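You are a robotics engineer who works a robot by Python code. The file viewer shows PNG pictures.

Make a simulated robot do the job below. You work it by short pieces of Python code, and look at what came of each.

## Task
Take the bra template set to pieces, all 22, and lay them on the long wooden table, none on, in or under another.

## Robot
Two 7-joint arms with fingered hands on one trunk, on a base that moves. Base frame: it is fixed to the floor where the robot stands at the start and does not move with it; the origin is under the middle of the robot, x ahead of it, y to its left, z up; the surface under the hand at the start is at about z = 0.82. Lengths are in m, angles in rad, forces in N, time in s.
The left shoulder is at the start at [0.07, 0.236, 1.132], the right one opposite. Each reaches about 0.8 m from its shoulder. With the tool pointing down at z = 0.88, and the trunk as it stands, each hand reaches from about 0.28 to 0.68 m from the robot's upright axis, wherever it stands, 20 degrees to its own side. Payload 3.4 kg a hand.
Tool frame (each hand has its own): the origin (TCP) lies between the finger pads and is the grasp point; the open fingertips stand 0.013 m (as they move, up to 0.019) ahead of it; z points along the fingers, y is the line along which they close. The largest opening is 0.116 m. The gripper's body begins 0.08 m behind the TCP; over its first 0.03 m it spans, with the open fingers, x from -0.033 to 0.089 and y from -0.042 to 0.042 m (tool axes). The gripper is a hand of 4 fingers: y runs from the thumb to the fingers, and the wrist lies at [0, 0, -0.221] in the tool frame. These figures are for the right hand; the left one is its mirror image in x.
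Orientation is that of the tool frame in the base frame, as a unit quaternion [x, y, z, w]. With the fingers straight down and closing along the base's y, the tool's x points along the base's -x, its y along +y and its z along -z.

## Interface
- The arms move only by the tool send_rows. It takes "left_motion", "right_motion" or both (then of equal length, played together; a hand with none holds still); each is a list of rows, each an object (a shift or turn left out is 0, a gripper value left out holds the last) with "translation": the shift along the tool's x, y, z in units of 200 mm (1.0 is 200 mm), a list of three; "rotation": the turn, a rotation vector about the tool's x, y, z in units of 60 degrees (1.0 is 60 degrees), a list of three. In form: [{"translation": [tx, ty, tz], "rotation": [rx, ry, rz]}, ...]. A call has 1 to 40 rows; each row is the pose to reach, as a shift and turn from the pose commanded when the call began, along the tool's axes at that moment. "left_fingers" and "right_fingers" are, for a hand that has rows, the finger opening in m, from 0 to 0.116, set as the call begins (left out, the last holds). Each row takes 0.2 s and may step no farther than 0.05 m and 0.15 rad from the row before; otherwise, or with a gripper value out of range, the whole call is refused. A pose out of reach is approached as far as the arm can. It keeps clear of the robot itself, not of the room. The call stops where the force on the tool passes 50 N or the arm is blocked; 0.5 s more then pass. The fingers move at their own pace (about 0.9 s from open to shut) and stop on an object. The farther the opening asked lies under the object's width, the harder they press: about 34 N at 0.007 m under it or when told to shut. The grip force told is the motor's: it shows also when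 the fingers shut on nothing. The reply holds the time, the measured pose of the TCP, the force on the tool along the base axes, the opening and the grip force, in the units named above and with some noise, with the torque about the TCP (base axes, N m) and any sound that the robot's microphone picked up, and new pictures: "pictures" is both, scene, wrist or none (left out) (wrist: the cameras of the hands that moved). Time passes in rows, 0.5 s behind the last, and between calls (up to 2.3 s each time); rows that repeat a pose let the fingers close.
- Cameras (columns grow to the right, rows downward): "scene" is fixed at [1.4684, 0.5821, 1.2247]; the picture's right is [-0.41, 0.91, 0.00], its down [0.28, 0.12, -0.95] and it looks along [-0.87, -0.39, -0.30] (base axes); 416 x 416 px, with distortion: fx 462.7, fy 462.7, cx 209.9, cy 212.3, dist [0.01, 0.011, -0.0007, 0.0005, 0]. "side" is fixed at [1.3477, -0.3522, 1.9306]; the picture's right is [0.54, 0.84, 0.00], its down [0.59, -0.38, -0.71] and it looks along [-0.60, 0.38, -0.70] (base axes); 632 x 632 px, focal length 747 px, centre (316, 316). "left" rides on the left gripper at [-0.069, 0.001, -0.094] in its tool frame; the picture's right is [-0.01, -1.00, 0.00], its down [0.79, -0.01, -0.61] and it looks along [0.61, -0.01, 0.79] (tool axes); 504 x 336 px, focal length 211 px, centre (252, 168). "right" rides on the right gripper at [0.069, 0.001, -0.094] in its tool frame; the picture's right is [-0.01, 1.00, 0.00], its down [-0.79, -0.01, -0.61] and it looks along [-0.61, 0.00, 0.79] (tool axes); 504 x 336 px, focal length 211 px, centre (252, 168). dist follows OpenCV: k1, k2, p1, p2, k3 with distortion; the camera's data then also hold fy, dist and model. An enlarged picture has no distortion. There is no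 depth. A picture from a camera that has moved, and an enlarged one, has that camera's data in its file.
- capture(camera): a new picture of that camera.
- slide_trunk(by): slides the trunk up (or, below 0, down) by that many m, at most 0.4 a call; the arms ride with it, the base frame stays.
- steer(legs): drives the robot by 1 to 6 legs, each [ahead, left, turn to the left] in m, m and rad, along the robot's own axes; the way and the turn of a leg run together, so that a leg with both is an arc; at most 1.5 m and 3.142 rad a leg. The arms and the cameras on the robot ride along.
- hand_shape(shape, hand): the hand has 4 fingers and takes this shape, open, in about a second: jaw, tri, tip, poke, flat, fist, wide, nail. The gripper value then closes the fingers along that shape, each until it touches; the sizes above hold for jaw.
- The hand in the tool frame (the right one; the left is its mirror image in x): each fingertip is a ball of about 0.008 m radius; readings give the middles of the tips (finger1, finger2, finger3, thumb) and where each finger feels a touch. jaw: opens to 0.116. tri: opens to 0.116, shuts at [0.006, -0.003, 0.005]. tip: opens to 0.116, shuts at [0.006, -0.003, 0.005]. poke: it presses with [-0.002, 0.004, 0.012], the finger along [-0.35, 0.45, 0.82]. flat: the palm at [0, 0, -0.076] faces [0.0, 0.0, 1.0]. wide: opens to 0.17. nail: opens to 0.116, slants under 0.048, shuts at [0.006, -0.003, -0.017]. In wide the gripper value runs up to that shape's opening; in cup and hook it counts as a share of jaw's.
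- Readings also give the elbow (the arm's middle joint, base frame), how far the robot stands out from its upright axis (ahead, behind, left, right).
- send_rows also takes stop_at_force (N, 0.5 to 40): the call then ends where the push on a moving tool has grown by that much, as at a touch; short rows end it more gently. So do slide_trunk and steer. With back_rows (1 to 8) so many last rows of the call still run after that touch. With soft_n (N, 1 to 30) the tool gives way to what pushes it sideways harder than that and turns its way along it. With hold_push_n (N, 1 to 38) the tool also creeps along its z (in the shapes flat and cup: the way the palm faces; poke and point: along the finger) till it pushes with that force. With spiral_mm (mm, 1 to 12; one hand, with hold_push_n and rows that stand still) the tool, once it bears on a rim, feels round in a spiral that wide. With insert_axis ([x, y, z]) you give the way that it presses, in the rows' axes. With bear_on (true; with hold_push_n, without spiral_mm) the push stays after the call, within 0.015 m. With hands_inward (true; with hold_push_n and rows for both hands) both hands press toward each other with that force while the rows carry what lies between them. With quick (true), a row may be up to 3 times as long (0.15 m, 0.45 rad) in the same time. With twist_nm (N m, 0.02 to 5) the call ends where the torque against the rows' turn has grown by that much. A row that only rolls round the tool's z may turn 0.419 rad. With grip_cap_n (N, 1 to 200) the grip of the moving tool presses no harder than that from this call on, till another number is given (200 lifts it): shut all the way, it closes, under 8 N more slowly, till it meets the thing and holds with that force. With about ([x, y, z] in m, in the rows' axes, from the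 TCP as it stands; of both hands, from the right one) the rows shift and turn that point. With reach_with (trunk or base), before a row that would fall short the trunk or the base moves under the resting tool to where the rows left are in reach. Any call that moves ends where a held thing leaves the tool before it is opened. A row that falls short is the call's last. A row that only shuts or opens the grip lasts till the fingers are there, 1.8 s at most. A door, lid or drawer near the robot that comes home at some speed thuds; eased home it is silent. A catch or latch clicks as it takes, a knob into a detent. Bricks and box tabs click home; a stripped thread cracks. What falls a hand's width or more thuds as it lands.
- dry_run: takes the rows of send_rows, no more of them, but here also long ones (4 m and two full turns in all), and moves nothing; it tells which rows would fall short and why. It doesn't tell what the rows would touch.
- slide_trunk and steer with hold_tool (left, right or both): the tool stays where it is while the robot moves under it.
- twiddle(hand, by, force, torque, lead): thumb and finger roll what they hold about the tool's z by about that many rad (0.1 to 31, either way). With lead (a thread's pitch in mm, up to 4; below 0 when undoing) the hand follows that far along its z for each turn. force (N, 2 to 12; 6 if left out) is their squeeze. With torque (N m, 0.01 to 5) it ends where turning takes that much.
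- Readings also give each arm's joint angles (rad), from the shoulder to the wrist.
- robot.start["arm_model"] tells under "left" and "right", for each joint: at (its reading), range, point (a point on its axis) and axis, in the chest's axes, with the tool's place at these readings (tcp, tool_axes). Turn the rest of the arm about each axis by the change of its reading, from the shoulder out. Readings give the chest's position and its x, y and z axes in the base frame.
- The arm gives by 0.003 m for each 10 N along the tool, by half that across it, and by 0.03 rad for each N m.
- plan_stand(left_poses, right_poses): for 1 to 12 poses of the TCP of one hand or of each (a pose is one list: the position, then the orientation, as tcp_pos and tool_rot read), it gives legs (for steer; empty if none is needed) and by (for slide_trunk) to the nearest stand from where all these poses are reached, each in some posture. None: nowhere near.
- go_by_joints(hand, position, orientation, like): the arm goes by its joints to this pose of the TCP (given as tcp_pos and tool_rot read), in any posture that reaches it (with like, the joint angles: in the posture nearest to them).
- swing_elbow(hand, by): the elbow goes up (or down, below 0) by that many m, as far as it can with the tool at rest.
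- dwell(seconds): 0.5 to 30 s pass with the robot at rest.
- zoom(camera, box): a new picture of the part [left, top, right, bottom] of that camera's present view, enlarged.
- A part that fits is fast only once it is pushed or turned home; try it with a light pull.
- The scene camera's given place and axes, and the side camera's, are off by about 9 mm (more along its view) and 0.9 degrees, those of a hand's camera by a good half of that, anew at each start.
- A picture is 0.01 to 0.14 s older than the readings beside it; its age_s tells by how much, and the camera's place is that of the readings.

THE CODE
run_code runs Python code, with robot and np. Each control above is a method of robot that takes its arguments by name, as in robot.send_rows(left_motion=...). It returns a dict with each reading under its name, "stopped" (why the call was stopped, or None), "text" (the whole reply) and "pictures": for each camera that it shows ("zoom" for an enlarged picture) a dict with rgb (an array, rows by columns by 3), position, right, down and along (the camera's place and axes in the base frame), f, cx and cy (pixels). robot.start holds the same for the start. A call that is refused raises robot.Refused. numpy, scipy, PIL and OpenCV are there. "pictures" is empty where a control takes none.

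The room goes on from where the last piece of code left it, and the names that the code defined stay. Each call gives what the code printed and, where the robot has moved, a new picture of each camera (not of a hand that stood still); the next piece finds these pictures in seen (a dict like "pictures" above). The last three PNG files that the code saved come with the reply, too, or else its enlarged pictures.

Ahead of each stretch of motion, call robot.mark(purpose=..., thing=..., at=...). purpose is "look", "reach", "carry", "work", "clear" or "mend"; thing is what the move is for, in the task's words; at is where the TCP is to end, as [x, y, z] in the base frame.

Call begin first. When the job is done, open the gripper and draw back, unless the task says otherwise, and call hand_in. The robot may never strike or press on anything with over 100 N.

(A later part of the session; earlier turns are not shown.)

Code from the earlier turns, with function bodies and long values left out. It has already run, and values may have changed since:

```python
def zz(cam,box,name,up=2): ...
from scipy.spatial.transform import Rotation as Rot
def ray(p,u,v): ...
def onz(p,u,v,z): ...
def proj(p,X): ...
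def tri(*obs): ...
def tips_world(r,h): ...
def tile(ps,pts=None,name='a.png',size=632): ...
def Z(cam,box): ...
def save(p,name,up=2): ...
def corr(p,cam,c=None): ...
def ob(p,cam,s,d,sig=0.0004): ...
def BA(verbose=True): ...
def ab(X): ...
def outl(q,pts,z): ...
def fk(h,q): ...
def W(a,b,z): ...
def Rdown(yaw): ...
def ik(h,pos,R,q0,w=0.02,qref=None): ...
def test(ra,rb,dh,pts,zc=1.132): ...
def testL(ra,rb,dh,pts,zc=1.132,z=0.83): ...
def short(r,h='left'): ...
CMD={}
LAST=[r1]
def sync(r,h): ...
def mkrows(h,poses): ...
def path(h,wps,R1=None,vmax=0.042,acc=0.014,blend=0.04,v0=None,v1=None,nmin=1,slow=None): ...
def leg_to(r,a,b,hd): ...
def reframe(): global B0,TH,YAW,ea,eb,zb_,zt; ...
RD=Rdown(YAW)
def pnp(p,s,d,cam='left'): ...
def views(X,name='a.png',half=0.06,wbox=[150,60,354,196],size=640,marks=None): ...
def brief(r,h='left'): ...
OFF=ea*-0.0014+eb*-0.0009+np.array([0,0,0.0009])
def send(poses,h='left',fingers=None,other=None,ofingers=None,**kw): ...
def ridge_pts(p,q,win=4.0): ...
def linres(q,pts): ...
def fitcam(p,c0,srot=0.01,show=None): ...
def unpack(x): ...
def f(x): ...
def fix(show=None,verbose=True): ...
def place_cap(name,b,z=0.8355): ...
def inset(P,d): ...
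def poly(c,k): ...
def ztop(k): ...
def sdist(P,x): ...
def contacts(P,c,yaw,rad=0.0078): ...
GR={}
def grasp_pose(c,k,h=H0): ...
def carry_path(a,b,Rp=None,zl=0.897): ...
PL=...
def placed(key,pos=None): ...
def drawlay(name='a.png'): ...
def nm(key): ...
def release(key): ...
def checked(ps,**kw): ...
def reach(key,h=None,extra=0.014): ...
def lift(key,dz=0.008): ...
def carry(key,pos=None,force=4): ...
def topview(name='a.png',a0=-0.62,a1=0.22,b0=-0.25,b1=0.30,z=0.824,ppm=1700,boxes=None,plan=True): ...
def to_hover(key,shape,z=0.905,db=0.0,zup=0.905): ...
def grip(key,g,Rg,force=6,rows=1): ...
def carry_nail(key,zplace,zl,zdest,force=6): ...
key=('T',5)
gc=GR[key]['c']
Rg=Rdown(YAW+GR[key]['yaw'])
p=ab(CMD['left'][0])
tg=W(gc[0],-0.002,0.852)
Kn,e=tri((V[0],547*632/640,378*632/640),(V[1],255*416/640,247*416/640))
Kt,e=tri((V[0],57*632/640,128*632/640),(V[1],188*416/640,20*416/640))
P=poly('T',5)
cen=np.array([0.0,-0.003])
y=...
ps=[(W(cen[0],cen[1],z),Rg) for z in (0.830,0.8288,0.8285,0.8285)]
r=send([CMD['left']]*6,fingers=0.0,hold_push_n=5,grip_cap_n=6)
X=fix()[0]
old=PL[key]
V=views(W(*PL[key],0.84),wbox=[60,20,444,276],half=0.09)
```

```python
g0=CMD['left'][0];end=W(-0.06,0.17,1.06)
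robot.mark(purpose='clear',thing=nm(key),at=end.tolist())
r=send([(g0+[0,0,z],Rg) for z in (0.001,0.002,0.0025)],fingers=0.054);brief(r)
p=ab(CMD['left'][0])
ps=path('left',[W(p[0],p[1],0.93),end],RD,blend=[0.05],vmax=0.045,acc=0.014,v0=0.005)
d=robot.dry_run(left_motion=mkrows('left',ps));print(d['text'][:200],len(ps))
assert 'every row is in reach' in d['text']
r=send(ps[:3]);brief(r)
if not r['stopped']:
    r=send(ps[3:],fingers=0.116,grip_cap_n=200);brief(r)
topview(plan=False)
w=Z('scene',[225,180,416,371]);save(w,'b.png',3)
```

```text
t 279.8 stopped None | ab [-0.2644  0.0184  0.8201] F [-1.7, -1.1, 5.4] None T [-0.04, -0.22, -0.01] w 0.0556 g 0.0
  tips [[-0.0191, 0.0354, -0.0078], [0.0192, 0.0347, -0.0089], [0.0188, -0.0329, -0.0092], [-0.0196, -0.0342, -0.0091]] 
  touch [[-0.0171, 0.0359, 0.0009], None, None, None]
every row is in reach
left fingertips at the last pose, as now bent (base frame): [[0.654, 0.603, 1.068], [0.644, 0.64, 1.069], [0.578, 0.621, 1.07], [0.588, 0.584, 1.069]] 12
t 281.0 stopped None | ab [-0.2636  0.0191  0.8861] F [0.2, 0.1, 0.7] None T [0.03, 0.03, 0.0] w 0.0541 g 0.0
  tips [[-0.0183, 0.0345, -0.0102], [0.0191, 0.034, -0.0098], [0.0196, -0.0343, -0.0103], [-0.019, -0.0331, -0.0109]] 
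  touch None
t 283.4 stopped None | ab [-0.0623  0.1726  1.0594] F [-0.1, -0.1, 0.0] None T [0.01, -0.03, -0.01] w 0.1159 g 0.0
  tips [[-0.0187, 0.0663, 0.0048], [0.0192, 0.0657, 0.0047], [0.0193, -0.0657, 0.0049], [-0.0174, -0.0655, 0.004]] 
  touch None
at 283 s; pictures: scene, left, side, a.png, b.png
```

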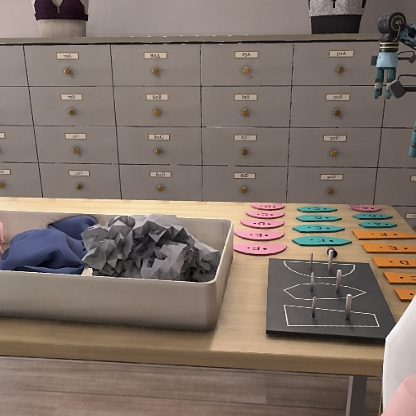

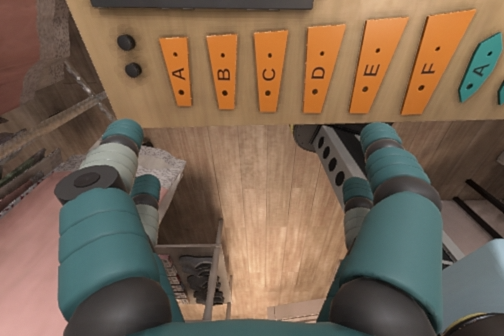

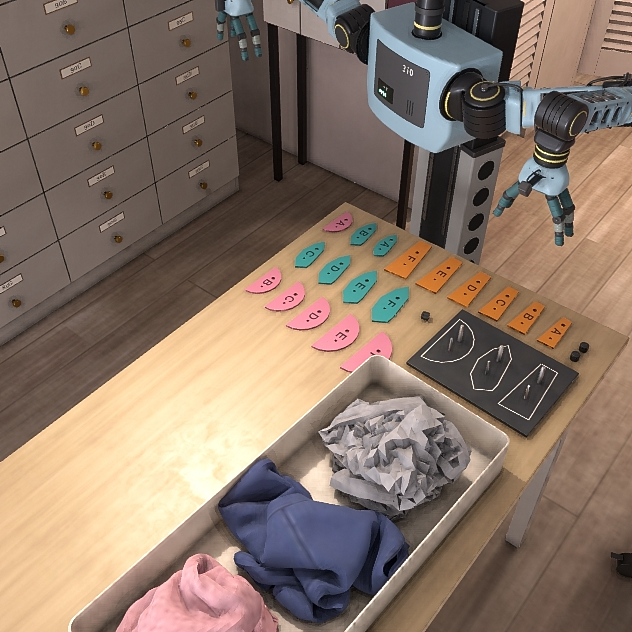

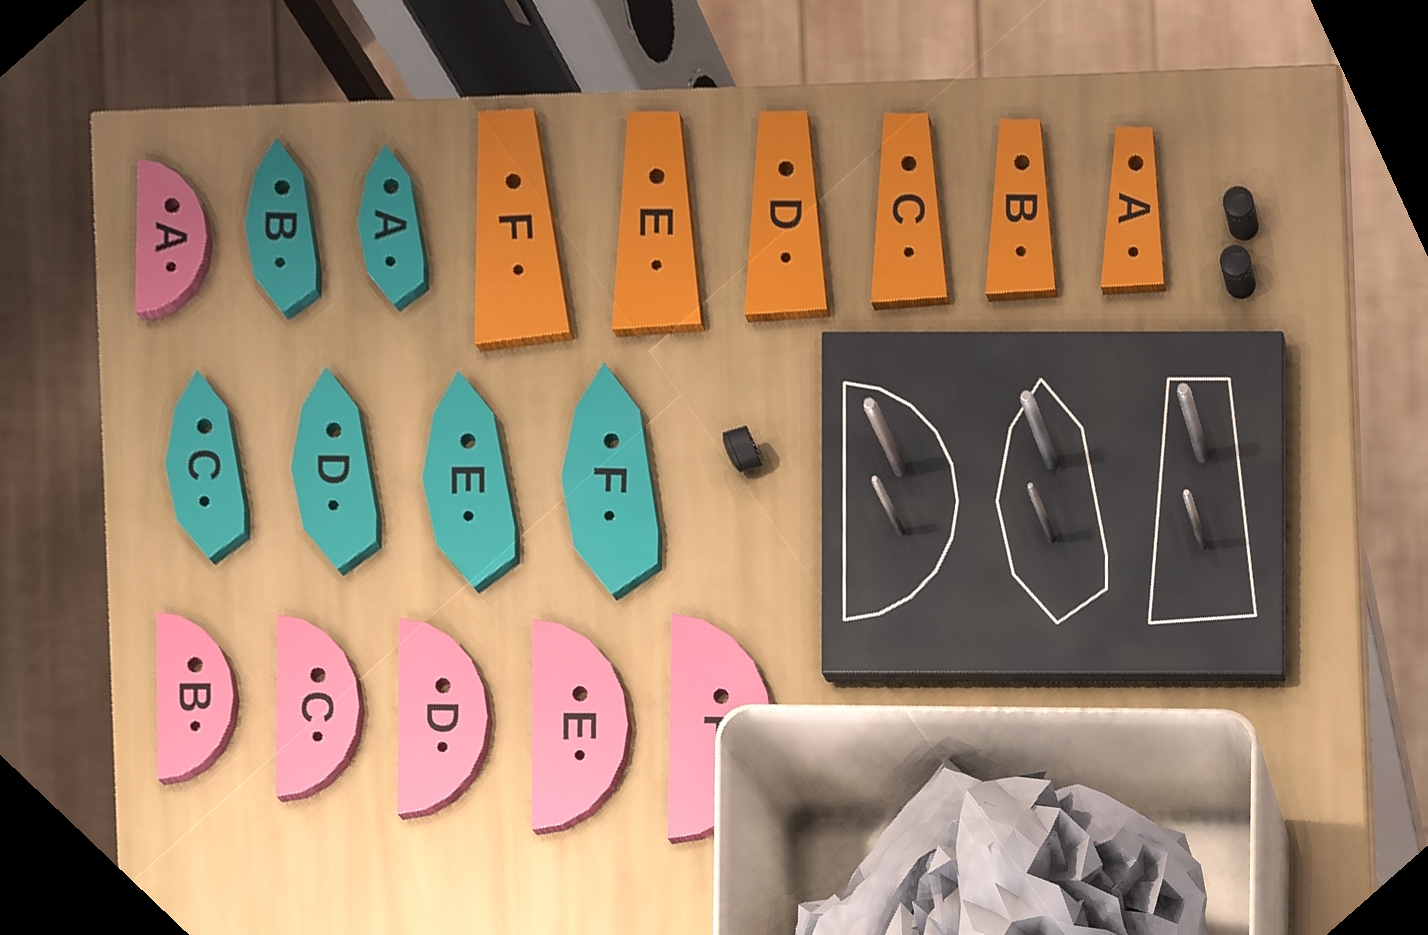

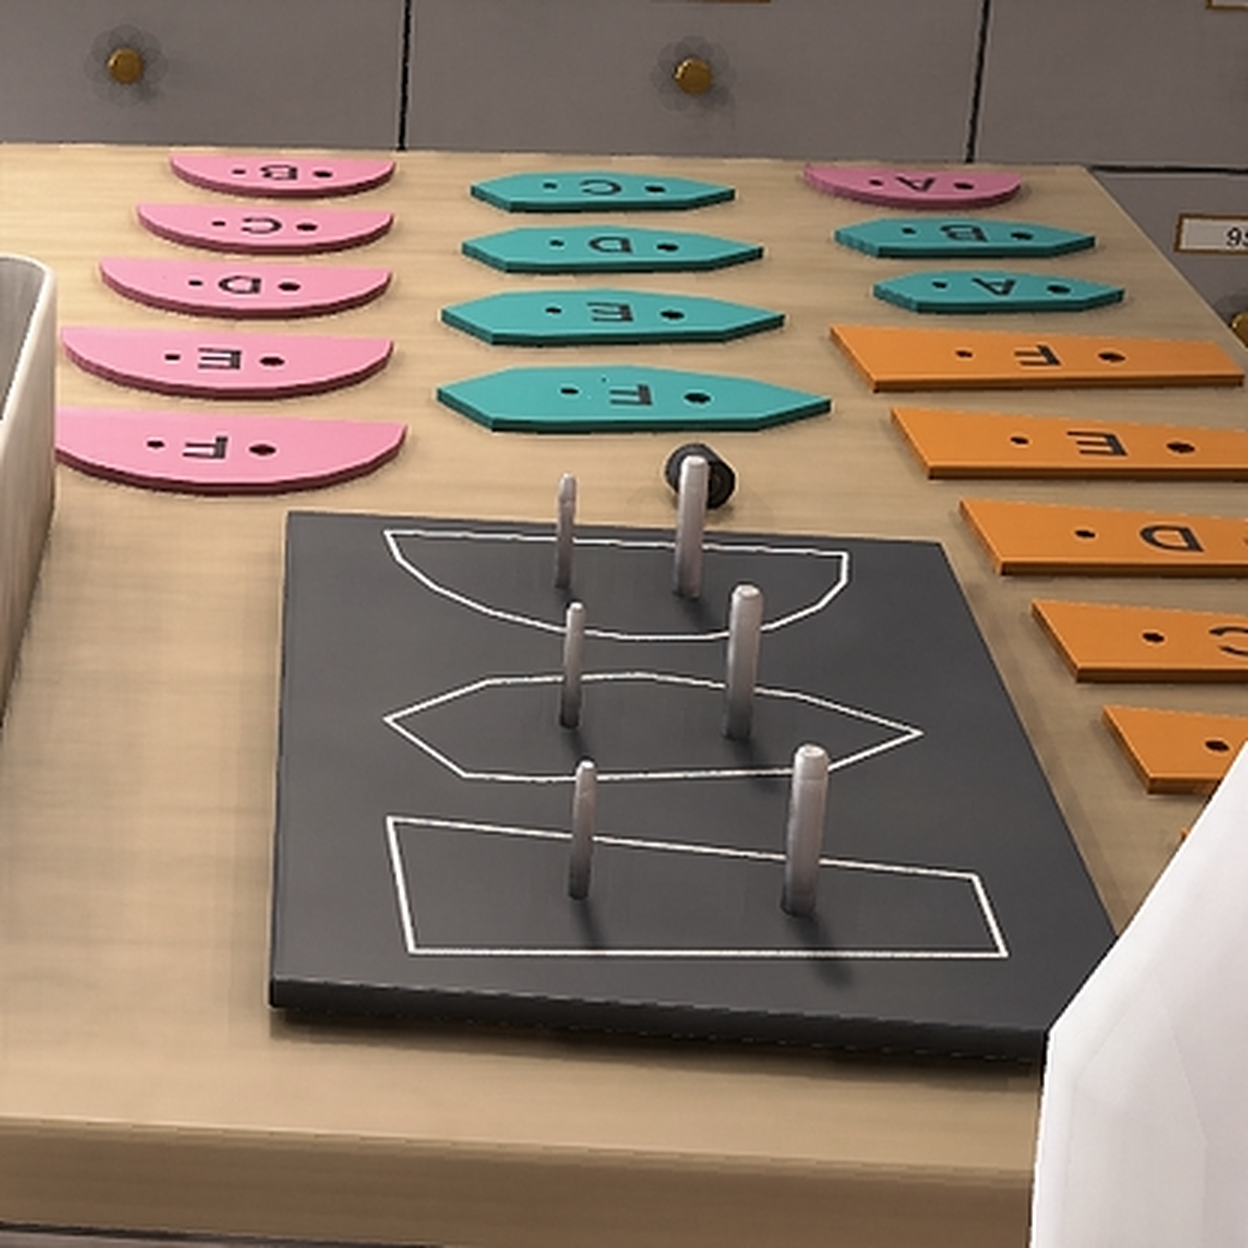

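Request:
hand_in()

```text
Handed in.
```

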